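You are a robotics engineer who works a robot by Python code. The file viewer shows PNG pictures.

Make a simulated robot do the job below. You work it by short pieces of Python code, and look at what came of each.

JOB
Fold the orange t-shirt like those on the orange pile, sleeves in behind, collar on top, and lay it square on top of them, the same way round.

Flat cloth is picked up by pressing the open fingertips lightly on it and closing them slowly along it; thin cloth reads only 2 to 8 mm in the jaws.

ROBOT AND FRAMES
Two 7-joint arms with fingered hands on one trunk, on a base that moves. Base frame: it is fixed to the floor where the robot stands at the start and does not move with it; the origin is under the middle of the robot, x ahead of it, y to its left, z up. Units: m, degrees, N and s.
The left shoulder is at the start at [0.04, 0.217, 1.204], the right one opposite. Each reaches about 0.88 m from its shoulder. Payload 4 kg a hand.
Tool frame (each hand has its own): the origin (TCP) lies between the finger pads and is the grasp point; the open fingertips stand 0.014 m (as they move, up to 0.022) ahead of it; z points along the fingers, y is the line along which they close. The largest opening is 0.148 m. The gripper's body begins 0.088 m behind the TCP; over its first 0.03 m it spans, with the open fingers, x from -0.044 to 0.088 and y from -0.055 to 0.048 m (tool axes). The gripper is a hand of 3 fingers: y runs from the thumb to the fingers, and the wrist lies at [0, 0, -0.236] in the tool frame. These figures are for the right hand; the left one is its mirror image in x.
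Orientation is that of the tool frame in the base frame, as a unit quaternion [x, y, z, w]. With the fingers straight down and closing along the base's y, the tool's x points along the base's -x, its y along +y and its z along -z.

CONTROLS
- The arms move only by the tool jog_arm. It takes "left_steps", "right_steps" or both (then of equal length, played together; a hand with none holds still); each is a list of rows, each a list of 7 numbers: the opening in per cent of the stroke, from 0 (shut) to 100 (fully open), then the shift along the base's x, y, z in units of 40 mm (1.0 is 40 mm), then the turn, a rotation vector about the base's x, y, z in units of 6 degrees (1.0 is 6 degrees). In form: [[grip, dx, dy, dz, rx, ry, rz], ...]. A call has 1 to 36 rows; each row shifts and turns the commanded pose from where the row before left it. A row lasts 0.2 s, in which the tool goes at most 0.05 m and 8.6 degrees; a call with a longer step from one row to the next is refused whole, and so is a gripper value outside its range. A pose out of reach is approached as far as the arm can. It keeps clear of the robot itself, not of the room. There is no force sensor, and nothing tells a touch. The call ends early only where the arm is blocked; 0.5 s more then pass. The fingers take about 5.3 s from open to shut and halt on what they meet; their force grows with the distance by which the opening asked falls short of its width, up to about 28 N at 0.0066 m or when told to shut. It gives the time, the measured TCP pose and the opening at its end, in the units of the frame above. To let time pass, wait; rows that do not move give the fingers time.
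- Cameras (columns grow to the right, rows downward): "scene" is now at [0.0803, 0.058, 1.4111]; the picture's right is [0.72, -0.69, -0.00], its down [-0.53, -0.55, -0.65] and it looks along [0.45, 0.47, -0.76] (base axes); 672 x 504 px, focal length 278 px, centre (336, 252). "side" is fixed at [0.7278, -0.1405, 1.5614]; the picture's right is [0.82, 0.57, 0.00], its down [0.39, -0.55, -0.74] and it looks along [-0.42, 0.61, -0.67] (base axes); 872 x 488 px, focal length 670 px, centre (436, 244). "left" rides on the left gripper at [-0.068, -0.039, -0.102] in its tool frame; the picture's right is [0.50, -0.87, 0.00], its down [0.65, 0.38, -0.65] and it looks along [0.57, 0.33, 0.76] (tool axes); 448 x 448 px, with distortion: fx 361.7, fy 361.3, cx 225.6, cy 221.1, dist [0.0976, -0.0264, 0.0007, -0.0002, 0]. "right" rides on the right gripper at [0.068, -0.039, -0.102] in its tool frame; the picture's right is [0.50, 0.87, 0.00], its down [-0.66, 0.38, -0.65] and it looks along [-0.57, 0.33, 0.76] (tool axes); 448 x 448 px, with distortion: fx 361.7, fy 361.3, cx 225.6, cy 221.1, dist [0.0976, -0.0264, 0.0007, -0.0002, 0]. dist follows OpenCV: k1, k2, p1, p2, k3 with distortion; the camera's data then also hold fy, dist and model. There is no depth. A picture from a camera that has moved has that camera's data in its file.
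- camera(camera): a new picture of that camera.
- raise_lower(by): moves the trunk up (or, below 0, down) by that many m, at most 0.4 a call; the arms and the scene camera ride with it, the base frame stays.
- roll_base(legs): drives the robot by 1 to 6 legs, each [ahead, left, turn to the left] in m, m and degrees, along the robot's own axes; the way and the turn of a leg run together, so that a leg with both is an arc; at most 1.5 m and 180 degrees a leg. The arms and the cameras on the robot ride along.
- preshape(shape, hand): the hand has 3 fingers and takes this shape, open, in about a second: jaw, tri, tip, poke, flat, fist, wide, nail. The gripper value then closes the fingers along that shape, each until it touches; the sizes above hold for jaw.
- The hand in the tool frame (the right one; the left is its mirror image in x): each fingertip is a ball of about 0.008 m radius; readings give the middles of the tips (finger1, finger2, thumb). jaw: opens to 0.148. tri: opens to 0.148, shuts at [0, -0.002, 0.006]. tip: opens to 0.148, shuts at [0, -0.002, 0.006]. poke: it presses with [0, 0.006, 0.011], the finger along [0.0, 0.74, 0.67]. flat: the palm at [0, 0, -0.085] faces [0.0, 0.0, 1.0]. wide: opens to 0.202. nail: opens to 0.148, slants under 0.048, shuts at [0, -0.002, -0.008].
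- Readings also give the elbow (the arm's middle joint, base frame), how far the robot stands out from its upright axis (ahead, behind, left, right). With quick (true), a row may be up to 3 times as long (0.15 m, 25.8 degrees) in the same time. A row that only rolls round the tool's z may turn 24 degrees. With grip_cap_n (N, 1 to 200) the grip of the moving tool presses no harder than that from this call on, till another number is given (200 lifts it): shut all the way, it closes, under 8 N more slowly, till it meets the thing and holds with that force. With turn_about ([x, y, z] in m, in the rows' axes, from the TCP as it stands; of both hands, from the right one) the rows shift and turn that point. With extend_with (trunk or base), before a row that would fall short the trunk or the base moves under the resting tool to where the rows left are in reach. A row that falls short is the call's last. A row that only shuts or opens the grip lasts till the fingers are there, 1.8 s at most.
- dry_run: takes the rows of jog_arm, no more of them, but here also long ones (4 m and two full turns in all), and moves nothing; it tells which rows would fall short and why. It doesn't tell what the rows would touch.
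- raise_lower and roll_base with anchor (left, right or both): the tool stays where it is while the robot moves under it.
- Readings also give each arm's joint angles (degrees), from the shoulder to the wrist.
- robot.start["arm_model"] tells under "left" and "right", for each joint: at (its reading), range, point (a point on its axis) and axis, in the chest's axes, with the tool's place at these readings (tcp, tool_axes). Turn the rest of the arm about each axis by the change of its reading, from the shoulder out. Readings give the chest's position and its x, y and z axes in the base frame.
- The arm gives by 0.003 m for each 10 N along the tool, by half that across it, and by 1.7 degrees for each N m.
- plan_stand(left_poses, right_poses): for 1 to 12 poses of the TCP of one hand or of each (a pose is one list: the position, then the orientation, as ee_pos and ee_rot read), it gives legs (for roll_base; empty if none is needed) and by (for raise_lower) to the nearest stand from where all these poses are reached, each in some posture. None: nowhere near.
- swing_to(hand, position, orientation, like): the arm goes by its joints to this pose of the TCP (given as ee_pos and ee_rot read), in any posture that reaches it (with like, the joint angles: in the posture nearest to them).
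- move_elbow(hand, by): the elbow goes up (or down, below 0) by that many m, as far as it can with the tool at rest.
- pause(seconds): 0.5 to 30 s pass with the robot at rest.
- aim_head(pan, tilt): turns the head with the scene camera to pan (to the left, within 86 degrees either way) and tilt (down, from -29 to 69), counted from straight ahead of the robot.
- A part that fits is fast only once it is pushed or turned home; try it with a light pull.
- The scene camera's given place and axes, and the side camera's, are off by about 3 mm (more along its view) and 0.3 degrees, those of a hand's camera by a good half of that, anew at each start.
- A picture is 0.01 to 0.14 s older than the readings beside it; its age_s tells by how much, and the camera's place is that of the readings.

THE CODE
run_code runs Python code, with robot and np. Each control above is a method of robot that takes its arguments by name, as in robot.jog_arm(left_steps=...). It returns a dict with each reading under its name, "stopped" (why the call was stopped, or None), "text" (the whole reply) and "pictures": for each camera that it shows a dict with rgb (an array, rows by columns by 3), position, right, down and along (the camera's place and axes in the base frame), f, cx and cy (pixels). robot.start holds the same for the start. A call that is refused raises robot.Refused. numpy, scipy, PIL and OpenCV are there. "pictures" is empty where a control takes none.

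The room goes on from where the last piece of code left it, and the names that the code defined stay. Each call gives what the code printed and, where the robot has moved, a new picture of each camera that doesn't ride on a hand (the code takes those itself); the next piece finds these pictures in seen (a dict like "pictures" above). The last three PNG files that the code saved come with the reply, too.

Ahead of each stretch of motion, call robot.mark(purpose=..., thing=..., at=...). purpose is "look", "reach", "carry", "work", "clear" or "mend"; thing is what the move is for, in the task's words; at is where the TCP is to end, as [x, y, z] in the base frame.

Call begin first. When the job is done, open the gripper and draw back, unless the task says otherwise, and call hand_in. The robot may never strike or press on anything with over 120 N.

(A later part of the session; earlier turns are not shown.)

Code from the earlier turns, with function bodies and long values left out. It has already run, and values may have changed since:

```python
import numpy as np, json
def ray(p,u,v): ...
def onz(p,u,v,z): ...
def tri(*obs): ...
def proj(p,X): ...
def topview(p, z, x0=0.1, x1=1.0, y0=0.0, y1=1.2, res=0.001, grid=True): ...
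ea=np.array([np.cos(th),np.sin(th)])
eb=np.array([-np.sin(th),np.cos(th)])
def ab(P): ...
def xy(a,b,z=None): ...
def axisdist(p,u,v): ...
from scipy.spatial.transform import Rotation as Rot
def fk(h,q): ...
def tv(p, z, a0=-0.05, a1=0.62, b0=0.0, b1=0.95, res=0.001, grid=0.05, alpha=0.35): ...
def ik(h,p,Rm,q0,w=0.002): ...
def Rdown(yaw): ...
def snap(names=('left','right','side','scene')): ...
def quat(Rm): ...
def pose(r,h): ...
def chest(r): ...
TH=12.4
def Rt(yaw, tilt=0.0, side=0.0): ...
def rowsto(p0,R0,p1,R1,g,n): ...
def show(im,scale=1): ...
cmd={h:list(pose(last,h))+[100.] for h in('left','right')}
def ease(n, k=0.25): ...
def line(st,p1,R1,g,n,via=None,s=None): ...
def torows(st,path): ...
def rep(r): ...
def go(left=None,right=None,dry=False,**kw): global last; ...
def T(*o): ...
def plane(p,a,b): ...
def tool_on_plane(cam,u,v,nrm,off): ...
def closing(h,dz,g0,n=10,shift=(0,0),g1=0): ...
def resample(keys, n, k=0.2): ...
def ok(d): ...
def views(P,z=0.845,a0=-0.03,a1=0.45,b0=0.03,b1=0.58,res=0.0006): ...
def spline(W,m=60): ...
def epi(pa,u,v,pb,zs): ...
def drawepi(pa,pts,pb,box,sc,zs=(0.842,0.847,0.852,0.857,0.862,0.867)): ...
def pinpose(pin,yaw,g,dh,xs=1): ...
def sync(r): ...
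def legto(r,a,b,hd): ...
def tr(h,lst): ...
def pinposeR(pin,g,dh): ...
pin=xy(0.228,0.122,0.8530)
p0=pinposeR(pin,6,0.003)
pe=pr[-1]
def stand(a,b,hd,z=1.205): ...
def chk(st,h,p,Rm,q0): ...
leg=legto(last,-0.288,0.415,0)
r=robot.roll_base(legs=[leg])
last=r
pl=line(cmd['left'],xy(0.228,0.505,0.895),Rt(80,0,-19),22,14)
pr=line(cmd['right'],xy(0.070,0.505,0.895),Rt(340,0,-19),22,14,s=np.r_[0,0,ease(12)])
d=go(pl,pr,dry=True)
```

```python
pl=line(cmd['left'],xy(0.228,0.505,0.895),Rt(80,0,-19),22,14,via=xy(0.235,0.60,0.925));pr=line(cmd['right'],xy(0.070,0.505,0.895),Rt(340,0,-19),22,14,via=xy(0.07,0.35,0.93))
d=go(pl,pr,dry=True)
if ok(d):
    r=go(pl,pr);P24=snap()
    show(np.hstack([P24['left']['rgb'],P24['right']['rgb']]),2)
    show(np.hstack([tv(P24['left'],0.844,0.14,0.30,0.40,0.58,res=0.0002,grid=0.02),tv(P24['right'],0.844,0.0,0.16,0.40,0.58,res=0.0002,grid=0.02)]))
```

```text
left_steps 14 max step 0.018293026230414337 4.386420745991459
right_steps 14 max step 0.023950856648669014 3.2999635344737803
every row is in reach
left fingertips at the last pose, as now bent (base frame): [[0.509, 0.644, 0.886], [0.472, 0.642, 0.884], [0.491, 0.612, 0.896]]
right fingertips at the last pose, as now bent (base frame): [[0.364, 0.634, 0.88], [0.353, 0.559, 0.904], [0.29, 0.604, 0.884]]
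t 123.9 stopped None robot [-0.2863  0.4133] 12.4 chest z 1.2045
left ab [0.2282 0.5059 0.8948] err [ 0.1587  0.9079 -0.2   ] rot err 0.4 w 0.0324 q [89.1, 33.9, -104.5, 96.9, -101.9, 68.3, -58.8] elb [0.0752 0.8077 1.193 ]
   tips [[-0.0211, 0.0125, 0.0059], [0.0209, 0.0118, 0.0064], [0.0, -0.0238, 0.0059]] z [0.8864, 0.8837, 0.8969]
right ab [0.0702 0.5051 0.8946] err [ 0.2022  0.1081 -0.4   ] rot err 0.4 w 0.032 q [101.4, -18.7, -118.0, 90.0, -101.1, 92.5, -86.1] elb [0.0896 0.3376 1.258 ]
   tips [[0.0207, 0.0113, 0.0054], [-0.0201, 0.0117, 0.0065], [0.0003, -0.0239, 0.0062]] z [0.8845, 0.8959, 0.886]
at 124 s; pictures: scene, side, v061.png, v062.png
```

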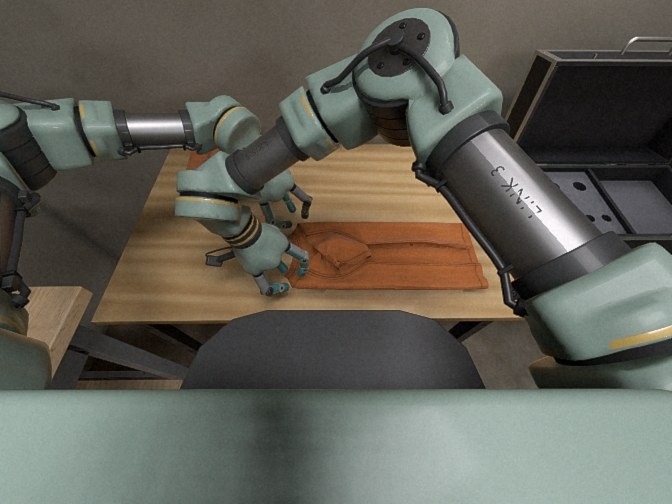

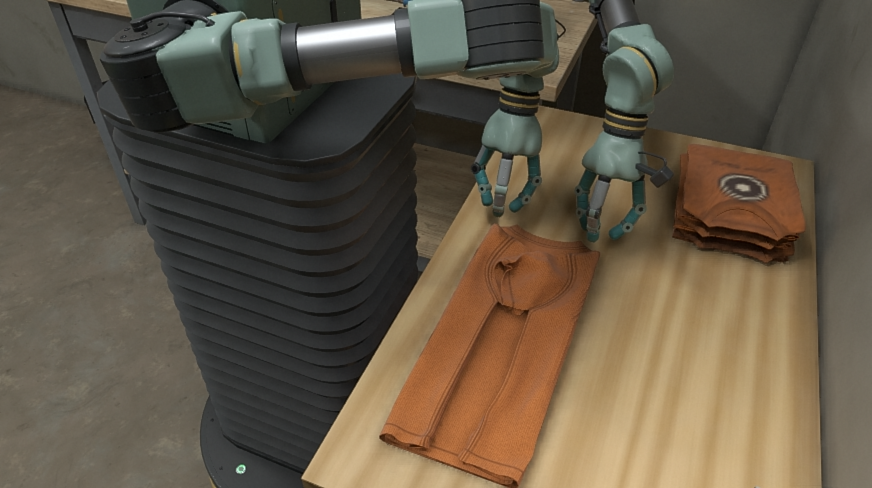

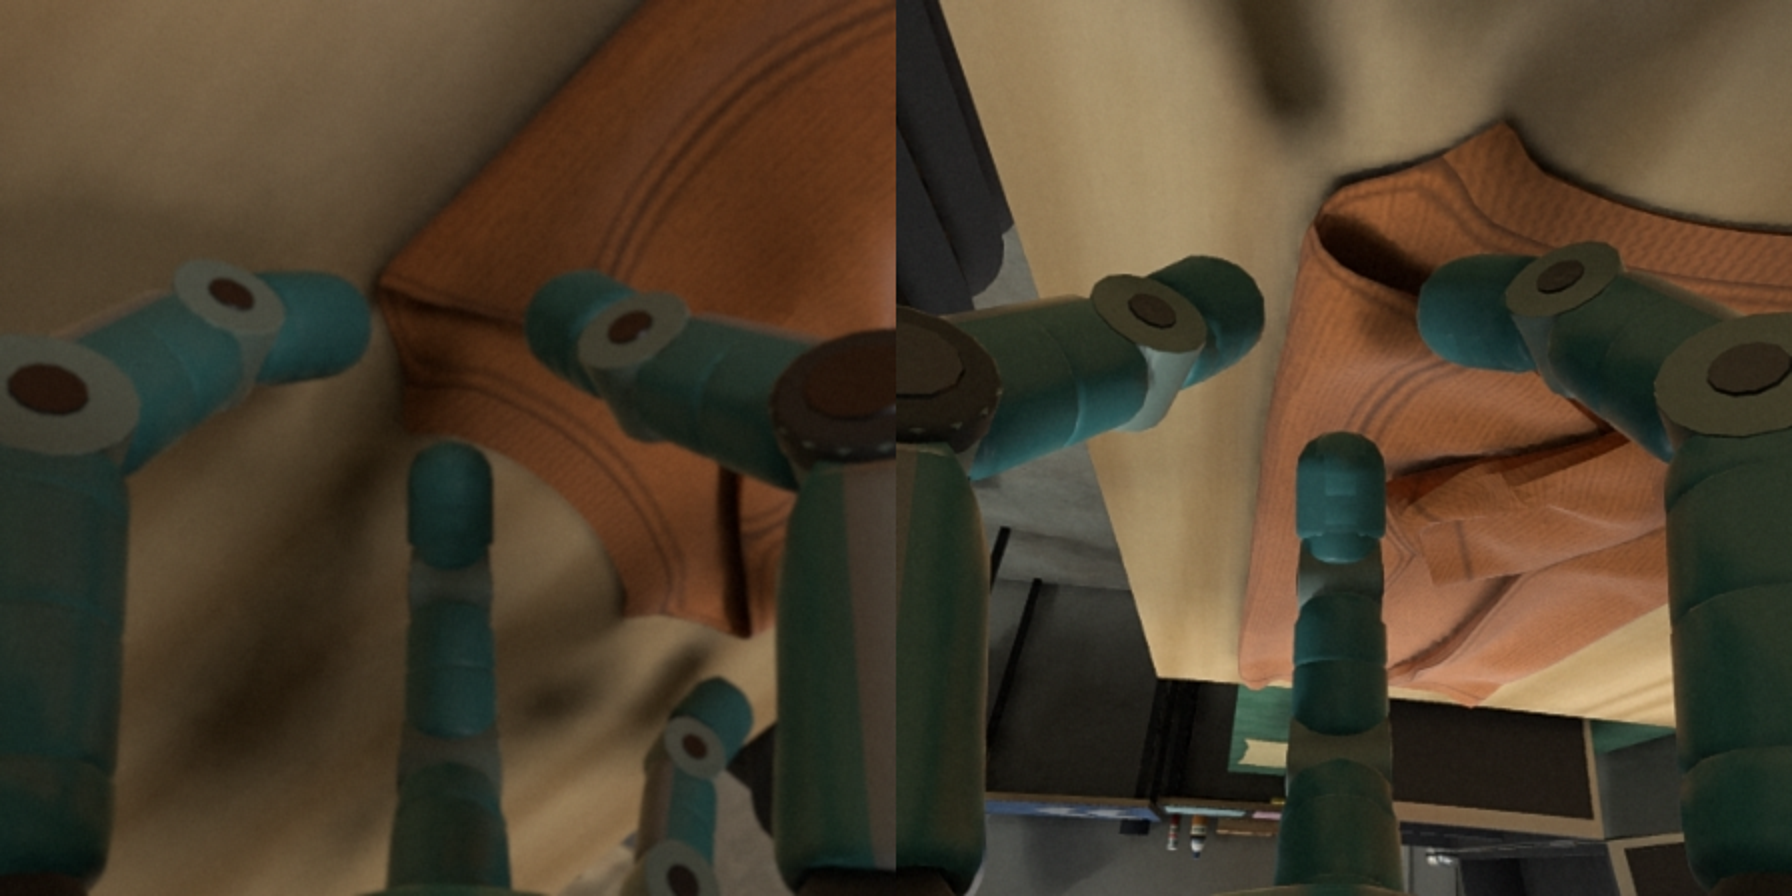

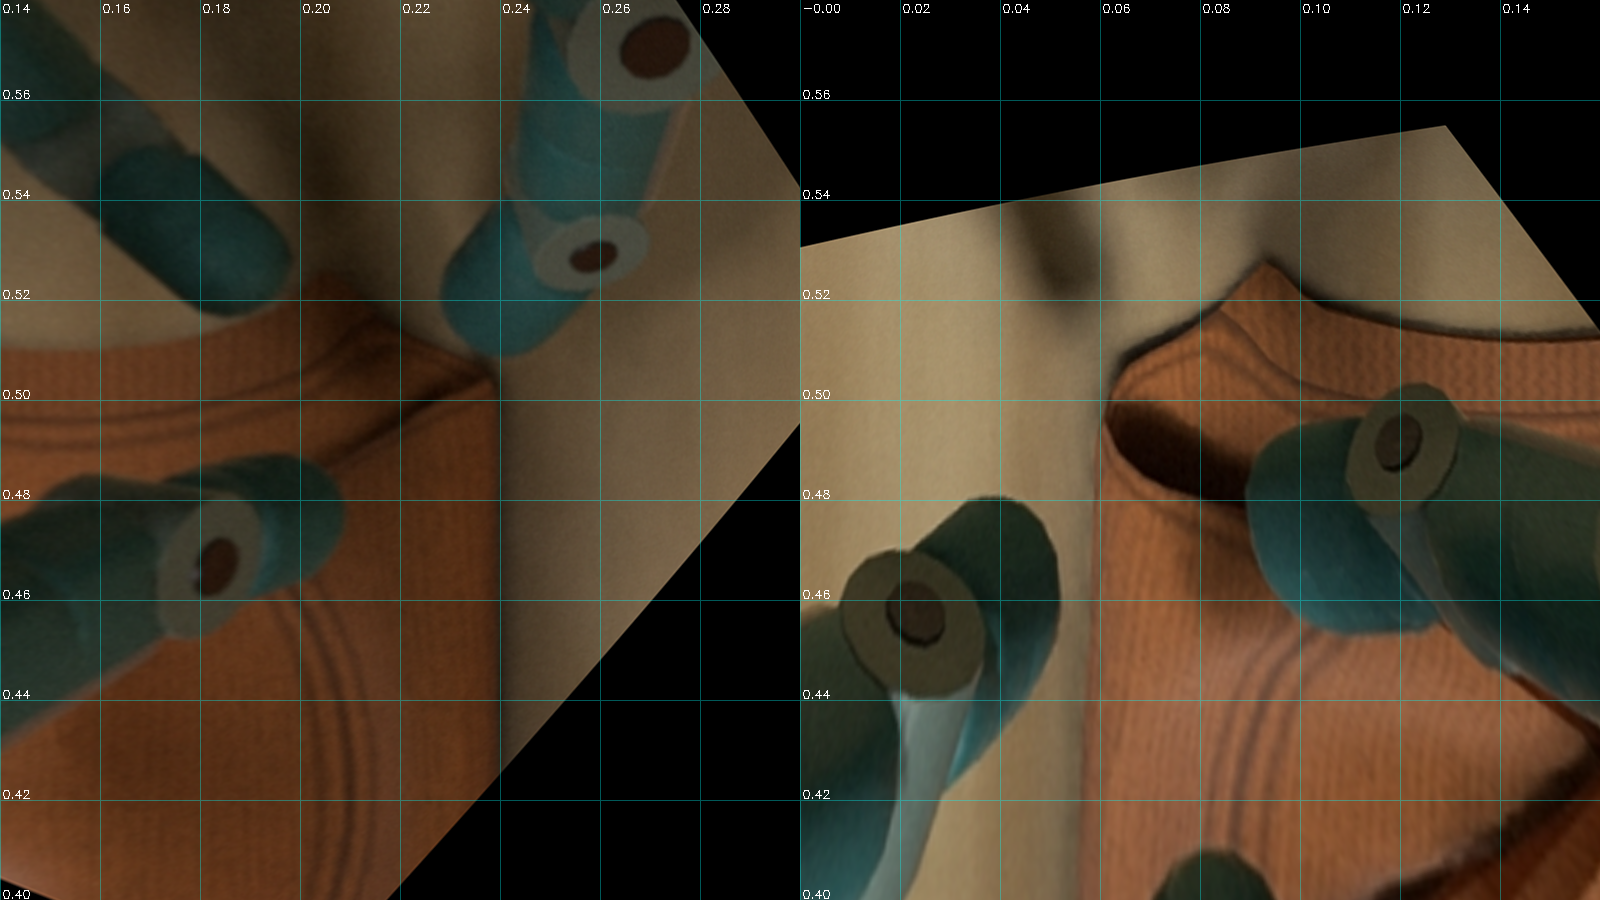

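```python
def Rax(yaw,axis,tilt):
    u=np.r_[np.cos(np.radians(axis))*ea+np.sin(np.radians(axis))*eb,0];w=np.cross(u,[0,0,1.])
    return Rot.from_rotvec(np.radians(tilt)*w).as_matrix()@Rdown(yaw+TH)
def scoop(inner,yaw,axis,tipdir,g,dh,tmax=22,rmin=0.011):
    r_=max(rmin,g/100*0.148/2+0.008);tl=min(tmax,np.degrees(np.arcsin(min(1,dh/(1.5*r_)))))
    Rm=Rax(yaw,axis,tl);return [inner-Rm@np.array([tipdir[0]*r_,tipdir[1]*r_,0.006]),Rm,g]
iL=xy(0.227,0.477,0.8540);iR=xy(0.073,0.476,0.8540)
sL=lambda g,s=0:scoop(iL+s*np.r_[eb,0],80,260,(0,-1),g,0.0055);sR=lambda g,s=0:scoop(iR+s*np.r_[eb,0],340,280,(-0.866,0.5),g,0.0055)
a_,b_=sL(22),sR(22)
pl=line(cmd['left'],a_[0],a_[1],22,7);pr=line(cmd['right'],b_[0],b_[1],22,7)
d=go(pl,pr,dry=True)
if ok(d):
    r=go(pl,pr);P25=snap(('left','right'));show(np.hstack([P25['left']['rgb'],P25['right']['rgb']]),2)
```

```text
left_steps 7 max step 0.006647880211707623 1.797431347167893
right_steps 7 max step 0.006644913090226888 1.7974313471678873
every row is in reach
left fingertips at the last pose, as now bent (base frame): [[0.515, 0.643, 0.848], [0.473, 0.641, 0.848], [0.495, 0.607, 0.854]]
right fingertips at the last pose, as now bent (base frame): [[0.35, 0.614, 0.848], [0.344, 0.574, 0.854], [0.312, 0.598, 0.848]]
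t 125.8 stopped None robot [-0.2863  0.4133] 12.4 chest z 1.2046
left ab [0.2314 0.5023 0.8574] err [0.0413 0.8066 1.1355] rot err 0.4 w 0.0328 q [89.3, 25.7, -110.2, 90.9, -106.2, 73.2, -56.7] elb [0.0967 0.761  1.191 ]
   tips [[-0.0211, 0.0125, 0.0059], [0.0205, 0.0104, 0.0063], [0.0, -0.0238, 0.0059]] z [0.8497, 0.8495, 0.8552]
right ab [0.0685 0.5013 0.8572] err [-0.1342  0.7469  0.9354] rot err 0.2 w 0.0328 q [96.4, -12.0, -118.1, 98.9, -109.9, 81.2, -74.9] elb [0.1073 0.2969 1.23  ]
   tips [[0.0203, 0.0122, 0.0068], [-0.0194, 0.012, 0.0046], [0.0003, -0.0239, 0.0062]] z [0.8487, 0.8561, 0.8493]
at 126 s; pictures: scene, side, v063.png
```

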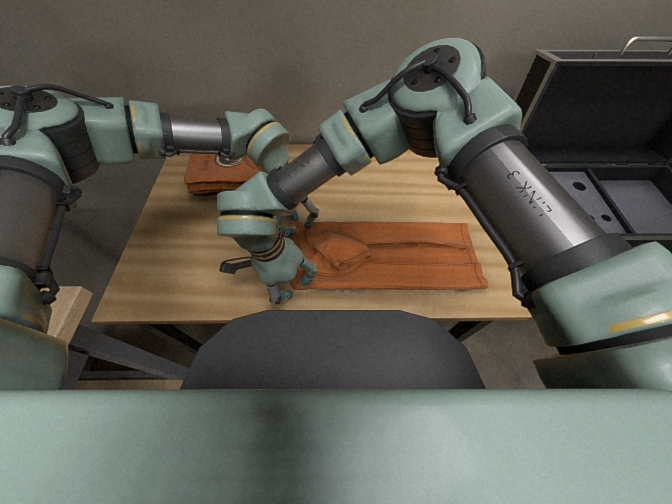

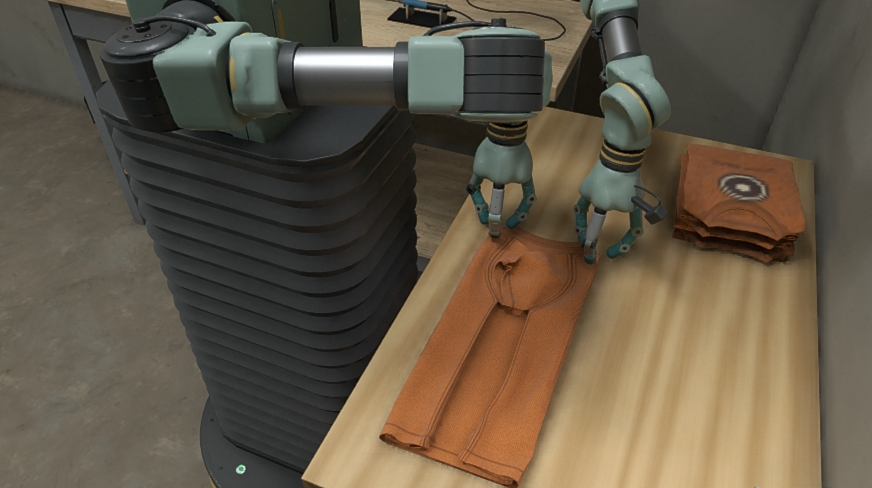

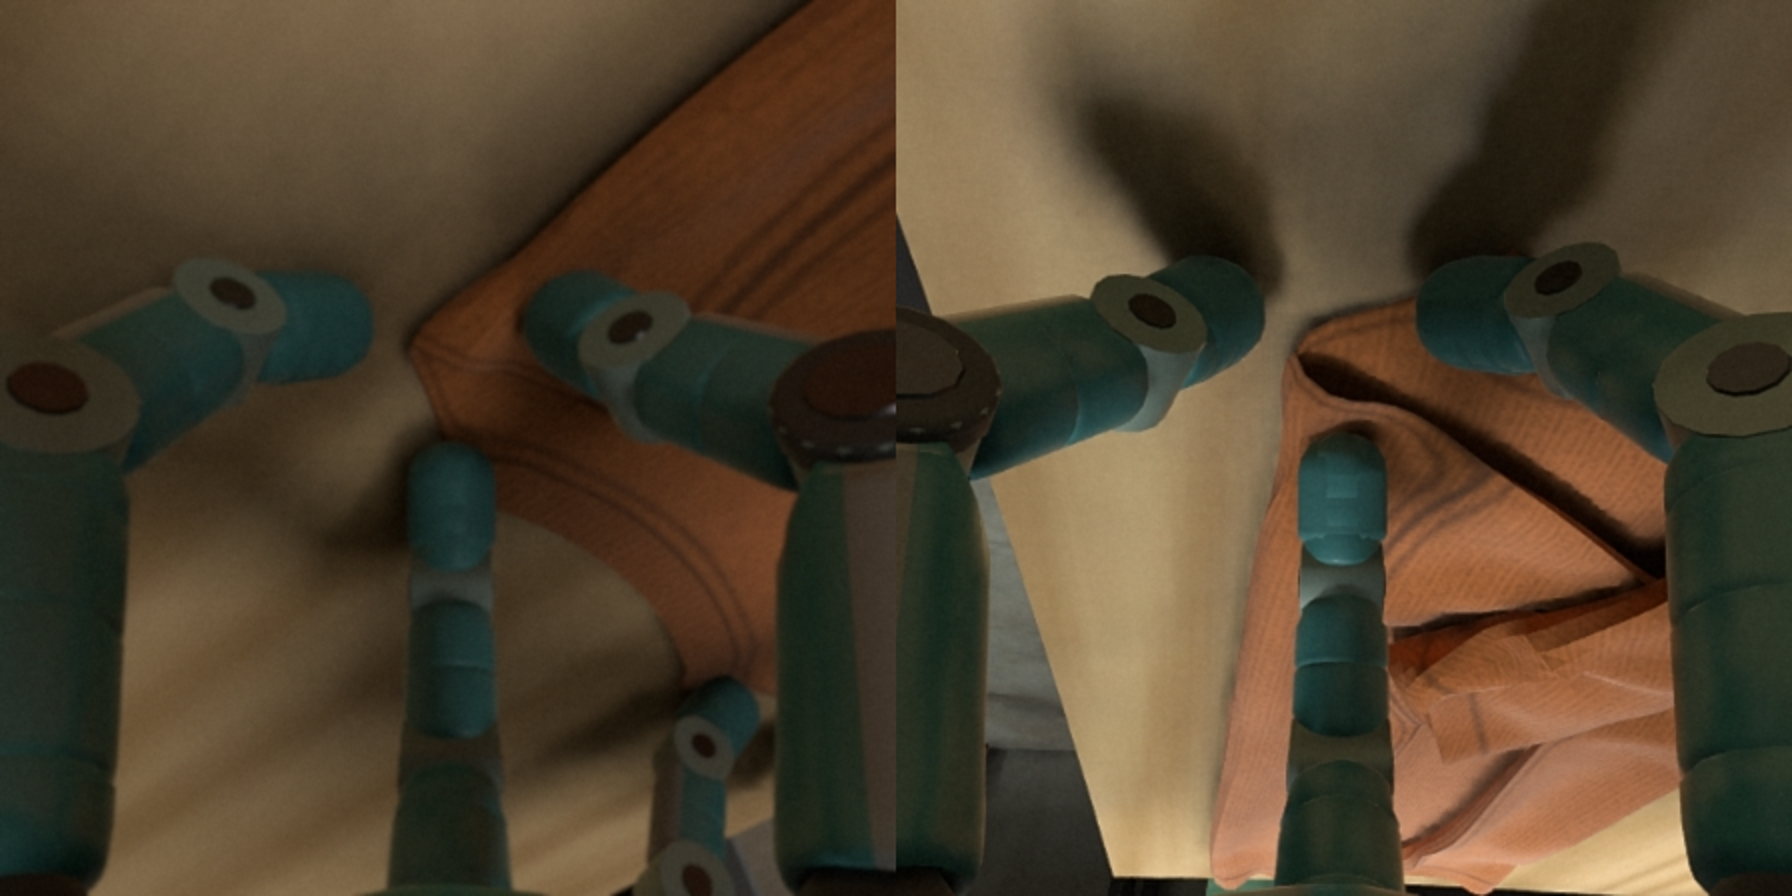

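```python
iL[2]-=0.001;iR[2]-=0.001
gs=[19.5,17,14.5,12,9.5,7,4.5,2,0,0]
pl=[sL(g) for g in gs];pr=[sR(g) for g in gs]
d=go(pl,pr,dry=True)
if ok(d):
    robot.mark(purpose='reach',thing="pinch the t-shirt's shoulders",at=pl[-1][0].tolist())
    r=go(pl,pr);P26=snap();show(np.hstack([P26['left']['rgb'],P26['right']['rgb']]),2)
    show(P26['side']['rgb'][190:300,460:660],8)
```

```text
left_steps 10 max step 0.002063653639284308 2.7295051547284293
right_steps 10 max step 0.002063617721624414 2.729505154728429
every row is in reach
left fingertips at the last pose, as now bent (base frame): [[0.515, 0.629, 0.845], [0.474, 0.627, 0.845], [0.496, 0.594, 0.857]]
right fingertips at the last pose, as now bent (base frame): [[0.355, 0.6, 0.845], [0.349, 0.562, 0.858], [0.317, 0.585, 0.845]]
t 129.1 stopped None robot [-0.2863  0.4133] 12.4 chest z 1.2052
left ab [0.229  0.4891 0.8546] err [-0.1708 -0.0419 -0.3902] rot err 0.4 w 0.0164 q [84.2, 29.8, -104.5, 90.1, -100.0, 67.5, -62.4] elb [0.0853 0.784  1.165 ]
   tips [[-0.0058, 0.0028, 0.0011], [0.006, 0.0018, 0.0012], [0.0005, -0.009, 0.0019]] z [0.8526, 0.8528, 0.8558]
right ab [0.0707 0.4885 0.8553] err [-0.1024  0.3206  0.3097] rot err 0.1 w 0.012 q [96.1, -17.6, -120.4, 93.2, -110.0, 91.8, -80.4] elb [0.0961 0.3301 1.227 ]
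   tips [[0.0059, 0.002, 0.0004], [-0.0053, 0.0017, 0.0005], [-0.0008, -0.0071, 0.002]] z [0.8536, 0.8566, 0.8525]
at 129 s; pictures: scene, side, v064.png, v065.png
```

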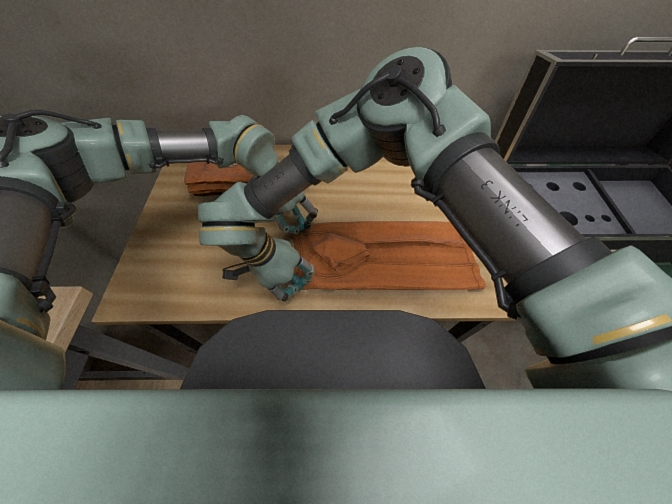

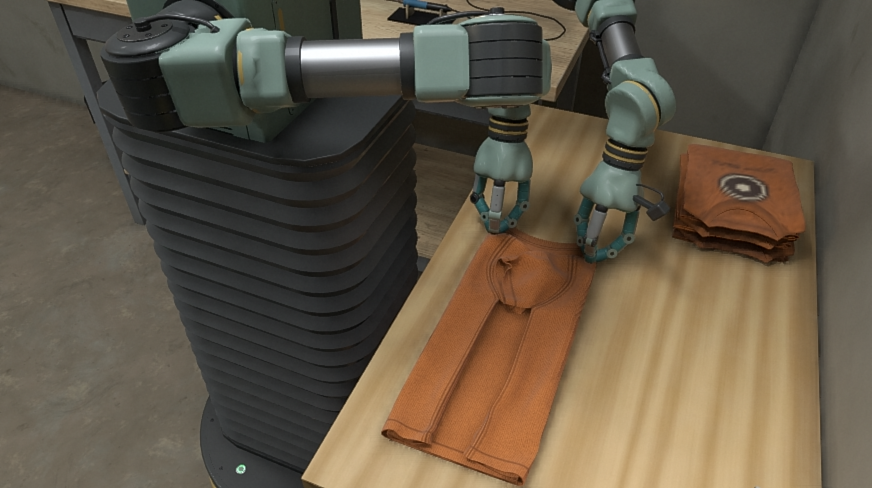

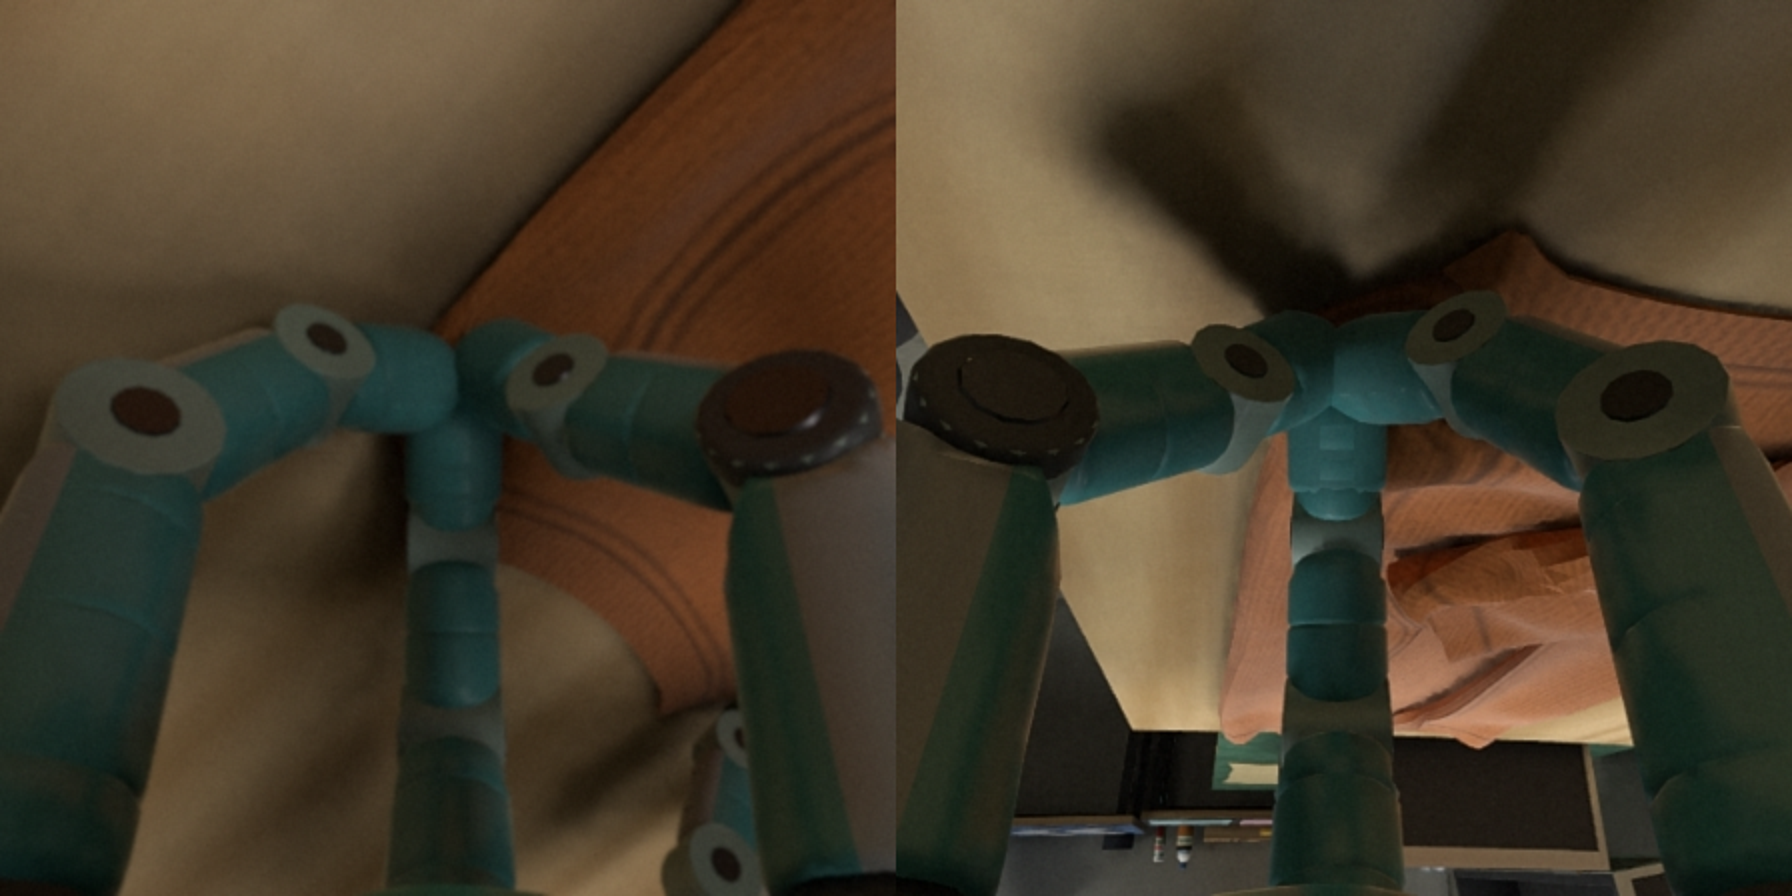

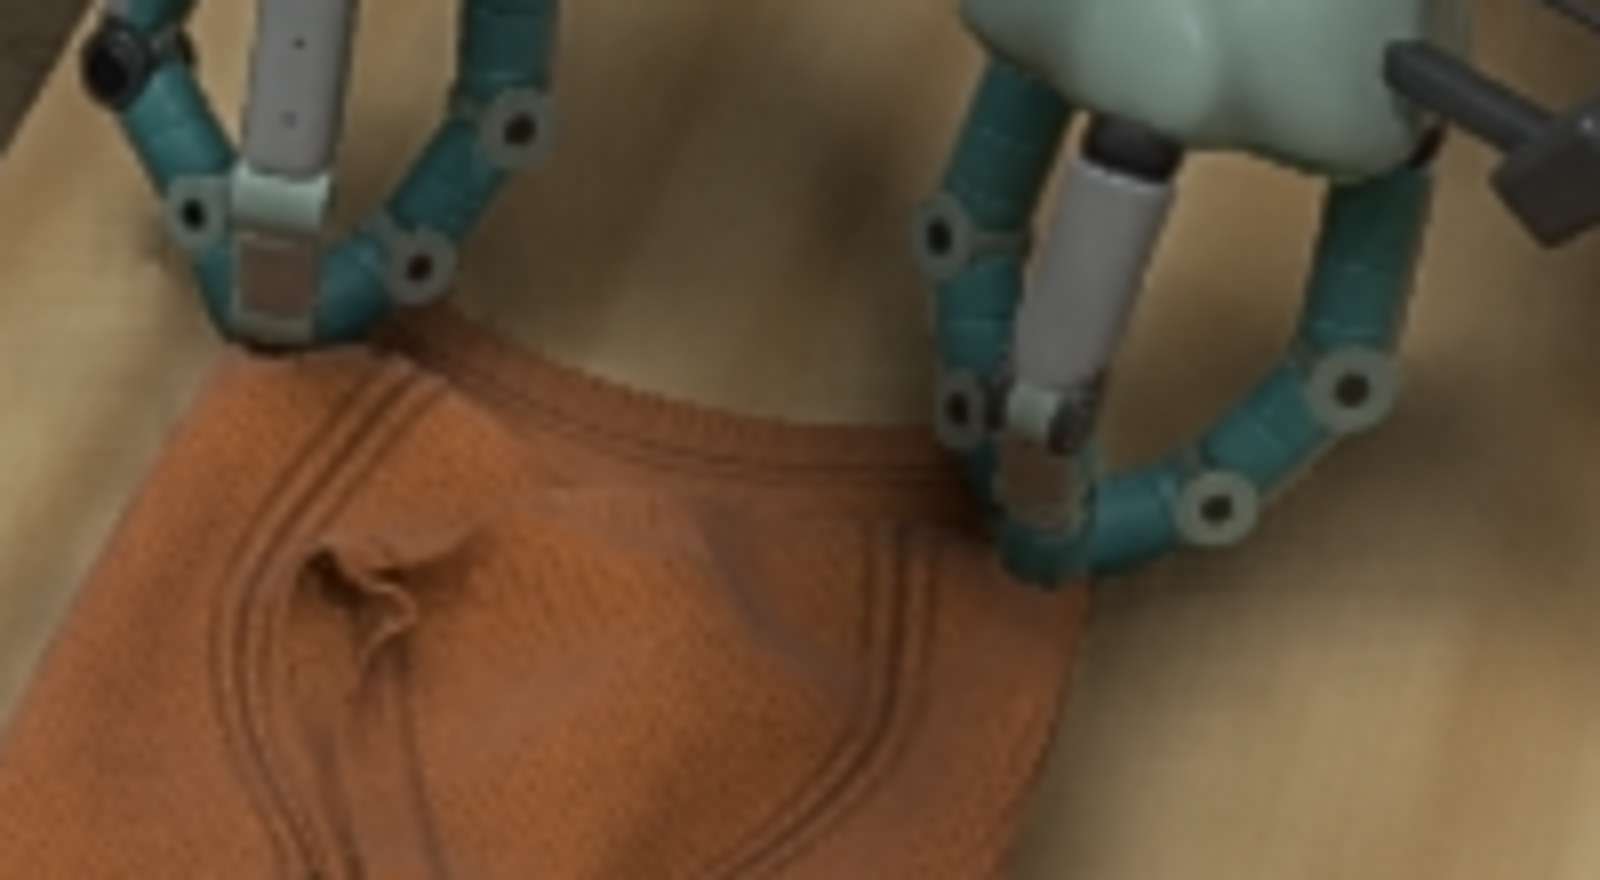

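```python
robot.mark(purpose='mend',thing="pinch the t-shirt's shoulders anew",at=xy(0.22,0.482,0.856).tolist())
pl=line(cmd['left'],xy(0.226,0.499,0.880),Rax(65,245,9),26,8,via=cmd['left'][0]+[0,0,0.022]);pr=line(cmd['right'],xy(0.073,0.499,0.880),Rax(355,295,9),26,8,via=cmd['right'][0]+[0,0,0.022])
for P_ in(pl,pr): P_[0][2]=3;P_[1][2]=8
d=go(pl,pr,dry=True)
if ok(d):
    r=go(pl,pr);P27=snap()
    show(np.hstack([P27['left']['rgb'],P27['right']['rgb']]),2)
    show(np.hstack([tv(P27['left'],0.844,0.14,0.30,0.40,0.58,res=0.0002,grid=0.02),tv(P27['right'],0.844,0.0,0.16,0.40,0.58,res=0.0002,grid=0.02)]))
```

```text
left_steps 8 max step 0.00534526876685143 2.769119788972886
right_steps 8 max step 0.005347036297551122 2.76911978897291
every row is in reach
left fingertips at the last pose, as now bent (base frame): [[0.496, 0.629, 0.878], [0.484, 0.631, 0.878], [0.488, 0.618, 0.879]]
right fingertips at the last pose, as now bent (base frame): [[0.341, 0.6, 0.878], [0.342, 0.591, 0.88], [0.333, 0.594, 0.877]]
t 131.0 stopped None robot [-0.2863  0.4133] 12.4 chest z 1.2052
left ab [0.2261 0.4983 0.8793] err [ 0.0717 -0.7219 -0.7   ] rot err 0.2 w 0.0384 q [92.0, 24.9, -110.4, 90.7, -102.3, 76.2, -74.1] elb [0.0987 0.7564 1.207 ]
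   tips [[-0.0236, 0.0145, 0.0055], [0.0241, 0.0135, 0.0056], [0.0, -0.0264, 0.0062]] z [0.8715, 0.8716, 0.8774]
right ab [0.0731 0.4984 0.8793] err [ 0.135  -0.5776 -0.7   ] rot err 0.2 w 0.038 q [98.6, -10.8, -115.9, 102.0, -112.1, 83.5, -88.6] elb [0.1077 0.2896 1.246 ]
   tips [[0.0226, 0.0141, 0.0054], [-0.0237, 0.0133, 0.0057], [0.0, -0.0266, 0.0058]] z [0.8721, 0.8779, 0.8714]
at 131 s; pictures: scene, side, v066.png, v067.png
```

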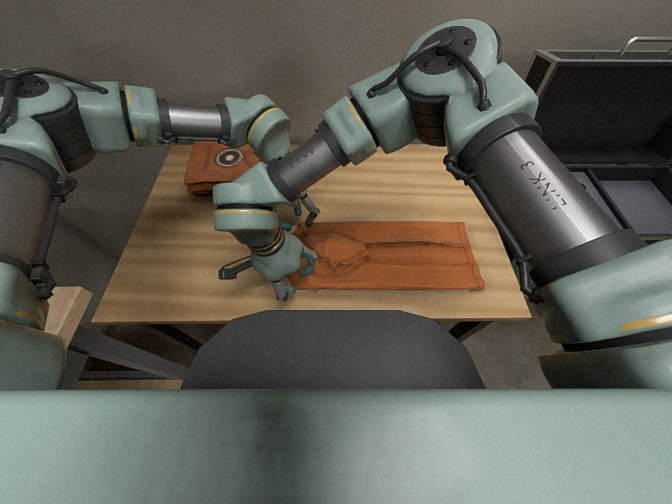

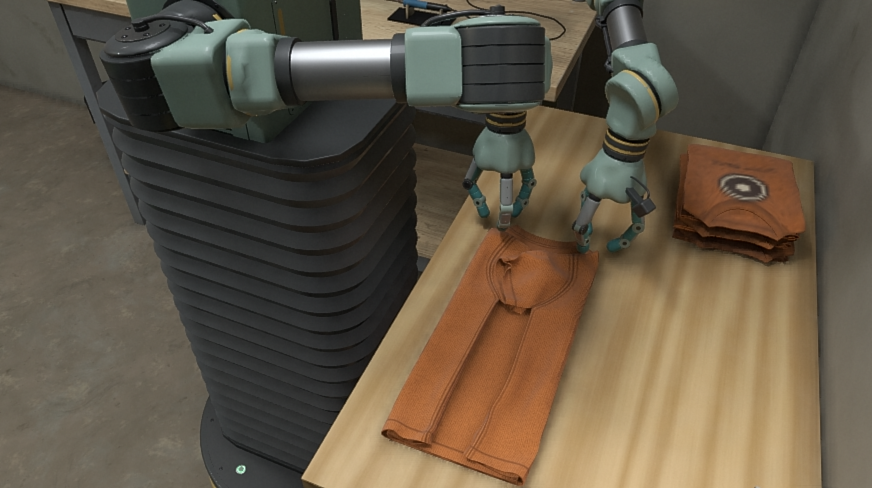

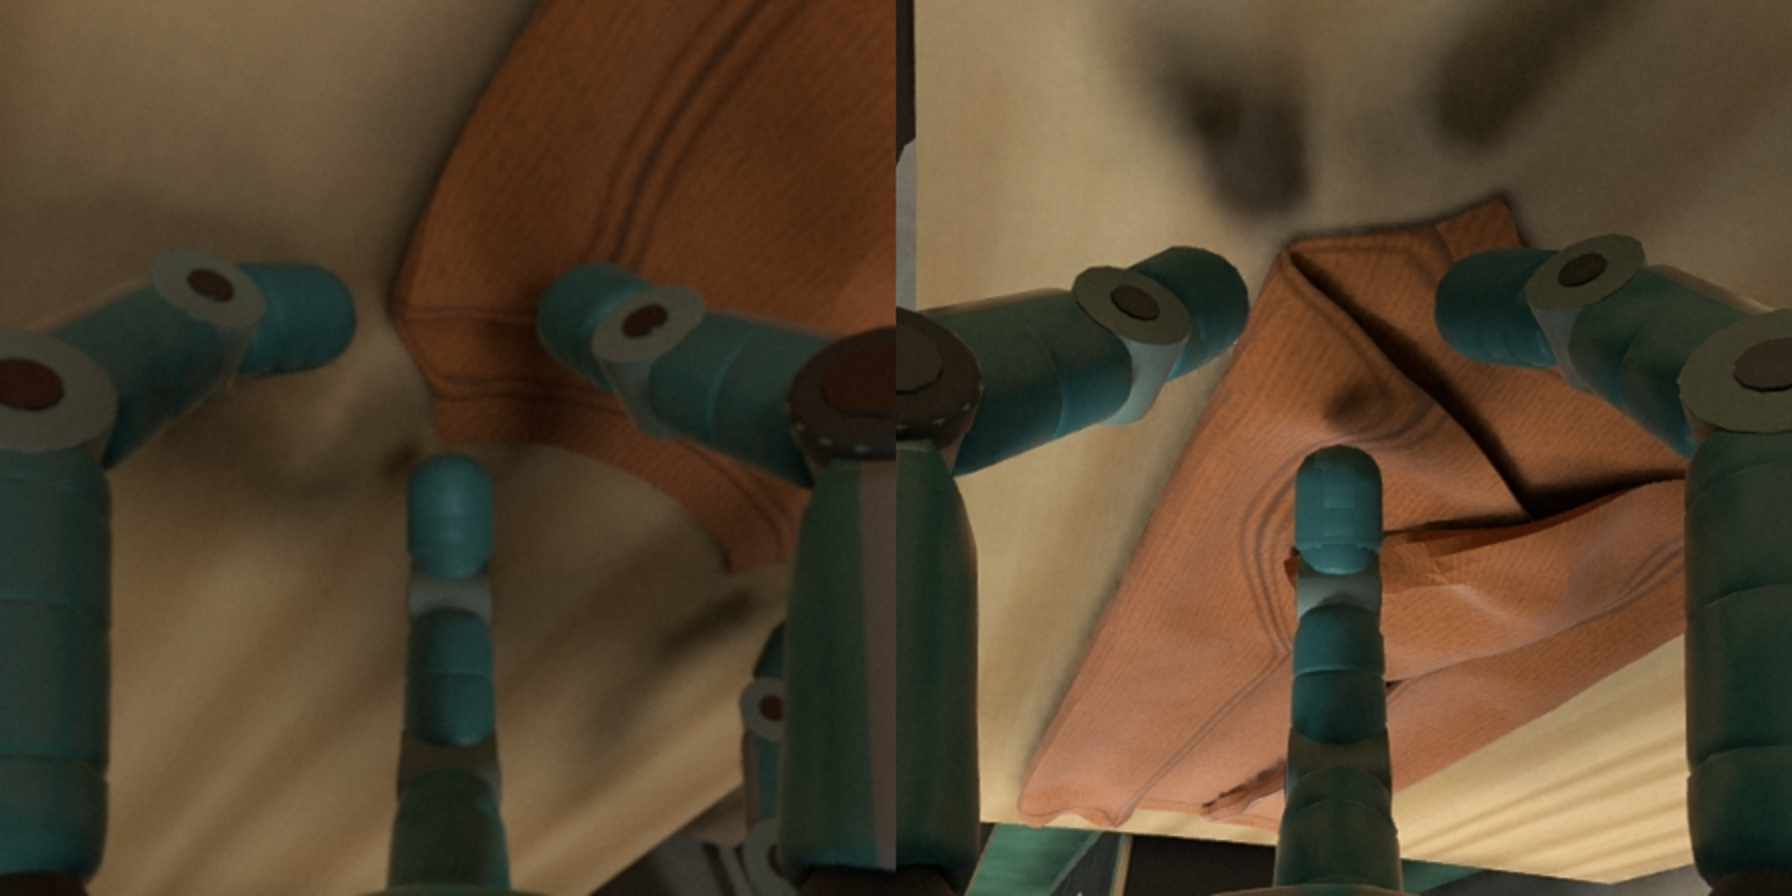

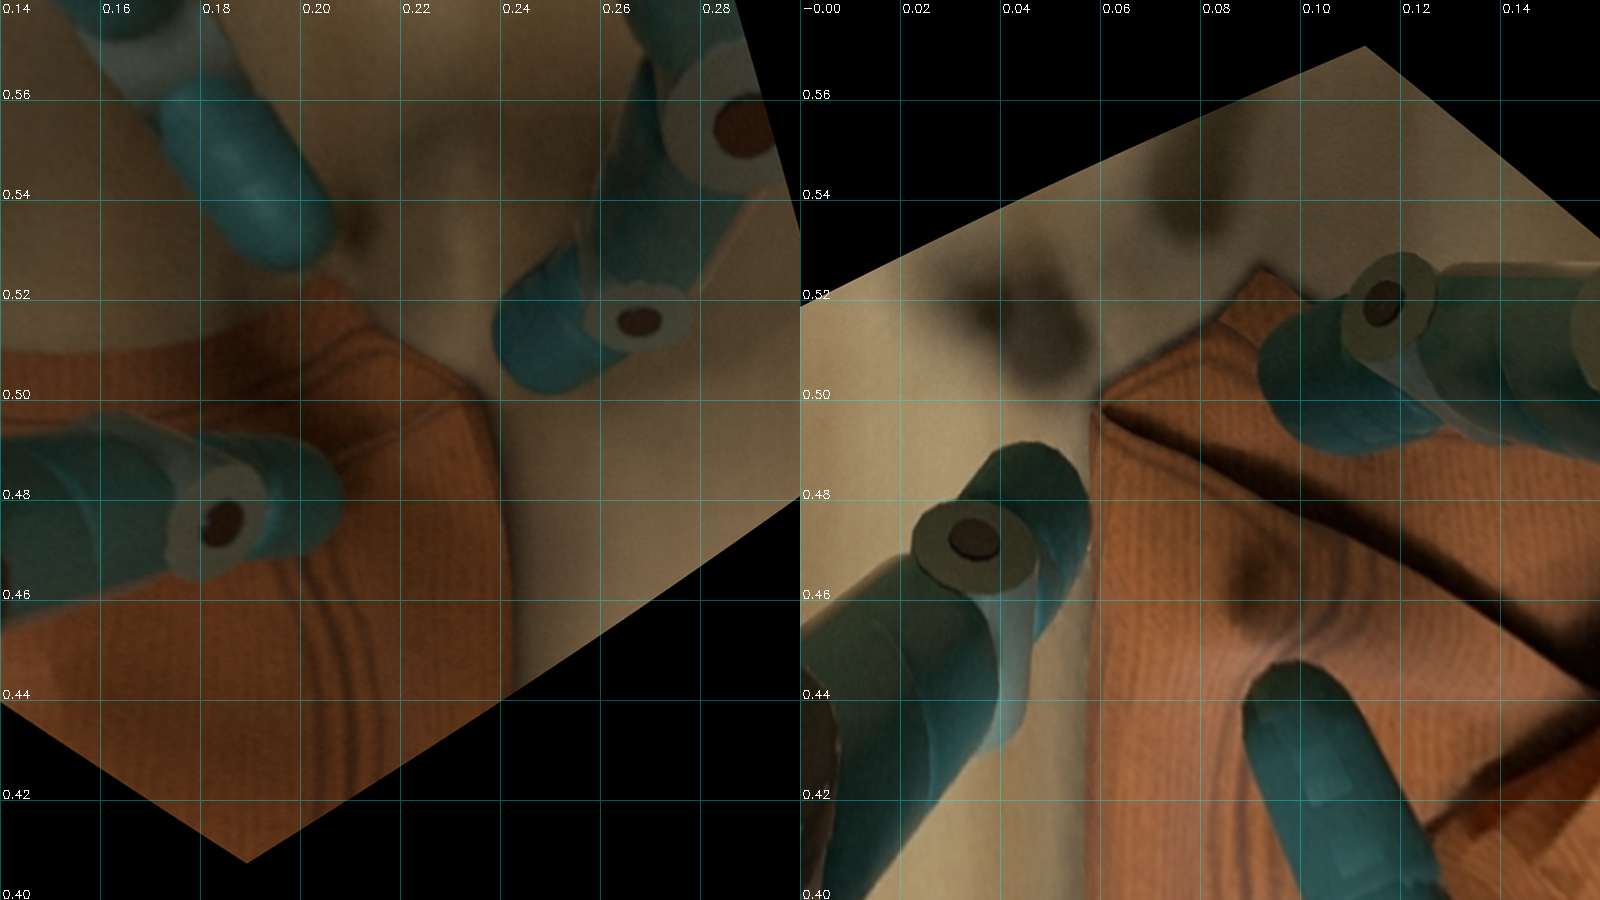

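```python
def tripose(inner_ab,axis,yaw,g,hts,press,tmax=14,rmin=0.009):
    # hts: heights of the tips' middles at axis, axis+120, axis+240
    r_=max(rmin,g/100*0.148/2+0.008)
    an=np.radians([axis,axis+120,axis+240]);U=np.stack([np.cos(an),np.sin(an)],1)
    gr=(2/3)*U.T@(np.array(hts)-np.mean(hts))/r_
    tl=min(tmax,np.degrees(np.arcsin(min(1,np.linalg.norm(gr)))))
    Rm=Rax(yaw,np.degrees(np.arctan2(gr[1],gr[0])),tl)
    loc=Rdown(yaw+TH).T@np.r_[U[0,0]*ea+U[0,1]*eb,0]*r_+[0,0,0.006]
    p=xy(*inner_ab,0)-Rm@loc
    p[2]=np.mean(hts)-press-(Rm@np.array([0,0,0.006]))[2]
    return [p,Rm,g]
# right: axis 298 -> 58 inboard, 178 outboard ; left: axis 242 -> 2 outboard, 122 inboard
sR=lambda g,pr_=0.0038:tripose((0.086,0.466),298,358,g,[0.8548,0.8502,0.8475],pr_)
sL=lambda g,pr_=0.0038:tripose((0.211,0.467),242,62,g,[0.8548,0.8475,0.8502],pr_)
a_,b_=sL(28),sR(28)
pl=line(cmd['left'],a_[0],a_[1],28,6);pr=line(cmd['right'],b_[0],b_[1],28,6)
gs=[28,25.5,23,20.5,18,15.5,13,10.5,8,5.5,3,0,0]
pl+=[sL(g,0.0038+0.001*(g<12)) for g in gs];pr+=[sR(g,0.0038+0.001*(g<12)) for g in gs]
d=go(pl,pr,dry=True)
if ok(d):
    r=go(pl,pr);P28=snap();show(np.hstack([P28['left']['rgb'],P28['right']['rgb']]),2)
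    show(P28['side']['rgb'][190:300,460:660],8)
```

```text
left_steps 19 max step 0.005590837270513618 1.353283372936553
right_steps 19 max step 0.005638671237168785 1.3532833729365525
every row is in reach
left fingertips at the last pose, as now bent (base frame): [[0.511, 0.608, 0.841], [0.464, 0.621, 0.845], [0.477, 0.576, 0.852]]
right fingertips at the last pose, as now bent (base frame): [[0.364, 0.598, 0.845], [0.371, 0.552, 0.852], [0.328, 0.567, 0.841]]
t 135.0 stopped None robot [-0.2863  0.4133] 12.4 chest z 1.2053
left ab [0.2167 0.4764 0.8534] err [0.6103 0.6405 1.5449] rot err 0.4 w 0.0192 q [87.8, 20.3, -109.8, 82.2, -96.7, 78.8, -83.6] elb [0.108  0.7288 1.183 ]
   tips [[-0.0081, 0.0043, 0.0006], [0.0086, 0.0043, 0.0014], [0.0005, -0.0107, 0.0031]] z [0.8511, 0.8518, 0.8529]
right ab [0.0803 0.4756 0.8542] err [-0.5485  0.9216  2.3449] rot err 0.2 w 0.016 q [98.3, -11.3, -121.6, 106.9, -121.2, 81.6, -81.9] elb [0.1072 0.2918 1.241 ]
   tips [[0.007, 0.0038, 0.0015], [-0.0067, 0.0032, 0.0011], [0.0004, -0.009, 0.0033]] z [0.8524, 0.8547, 0.8492]
at 135 s; pictures: scene, side, v068.png, v069.png
```

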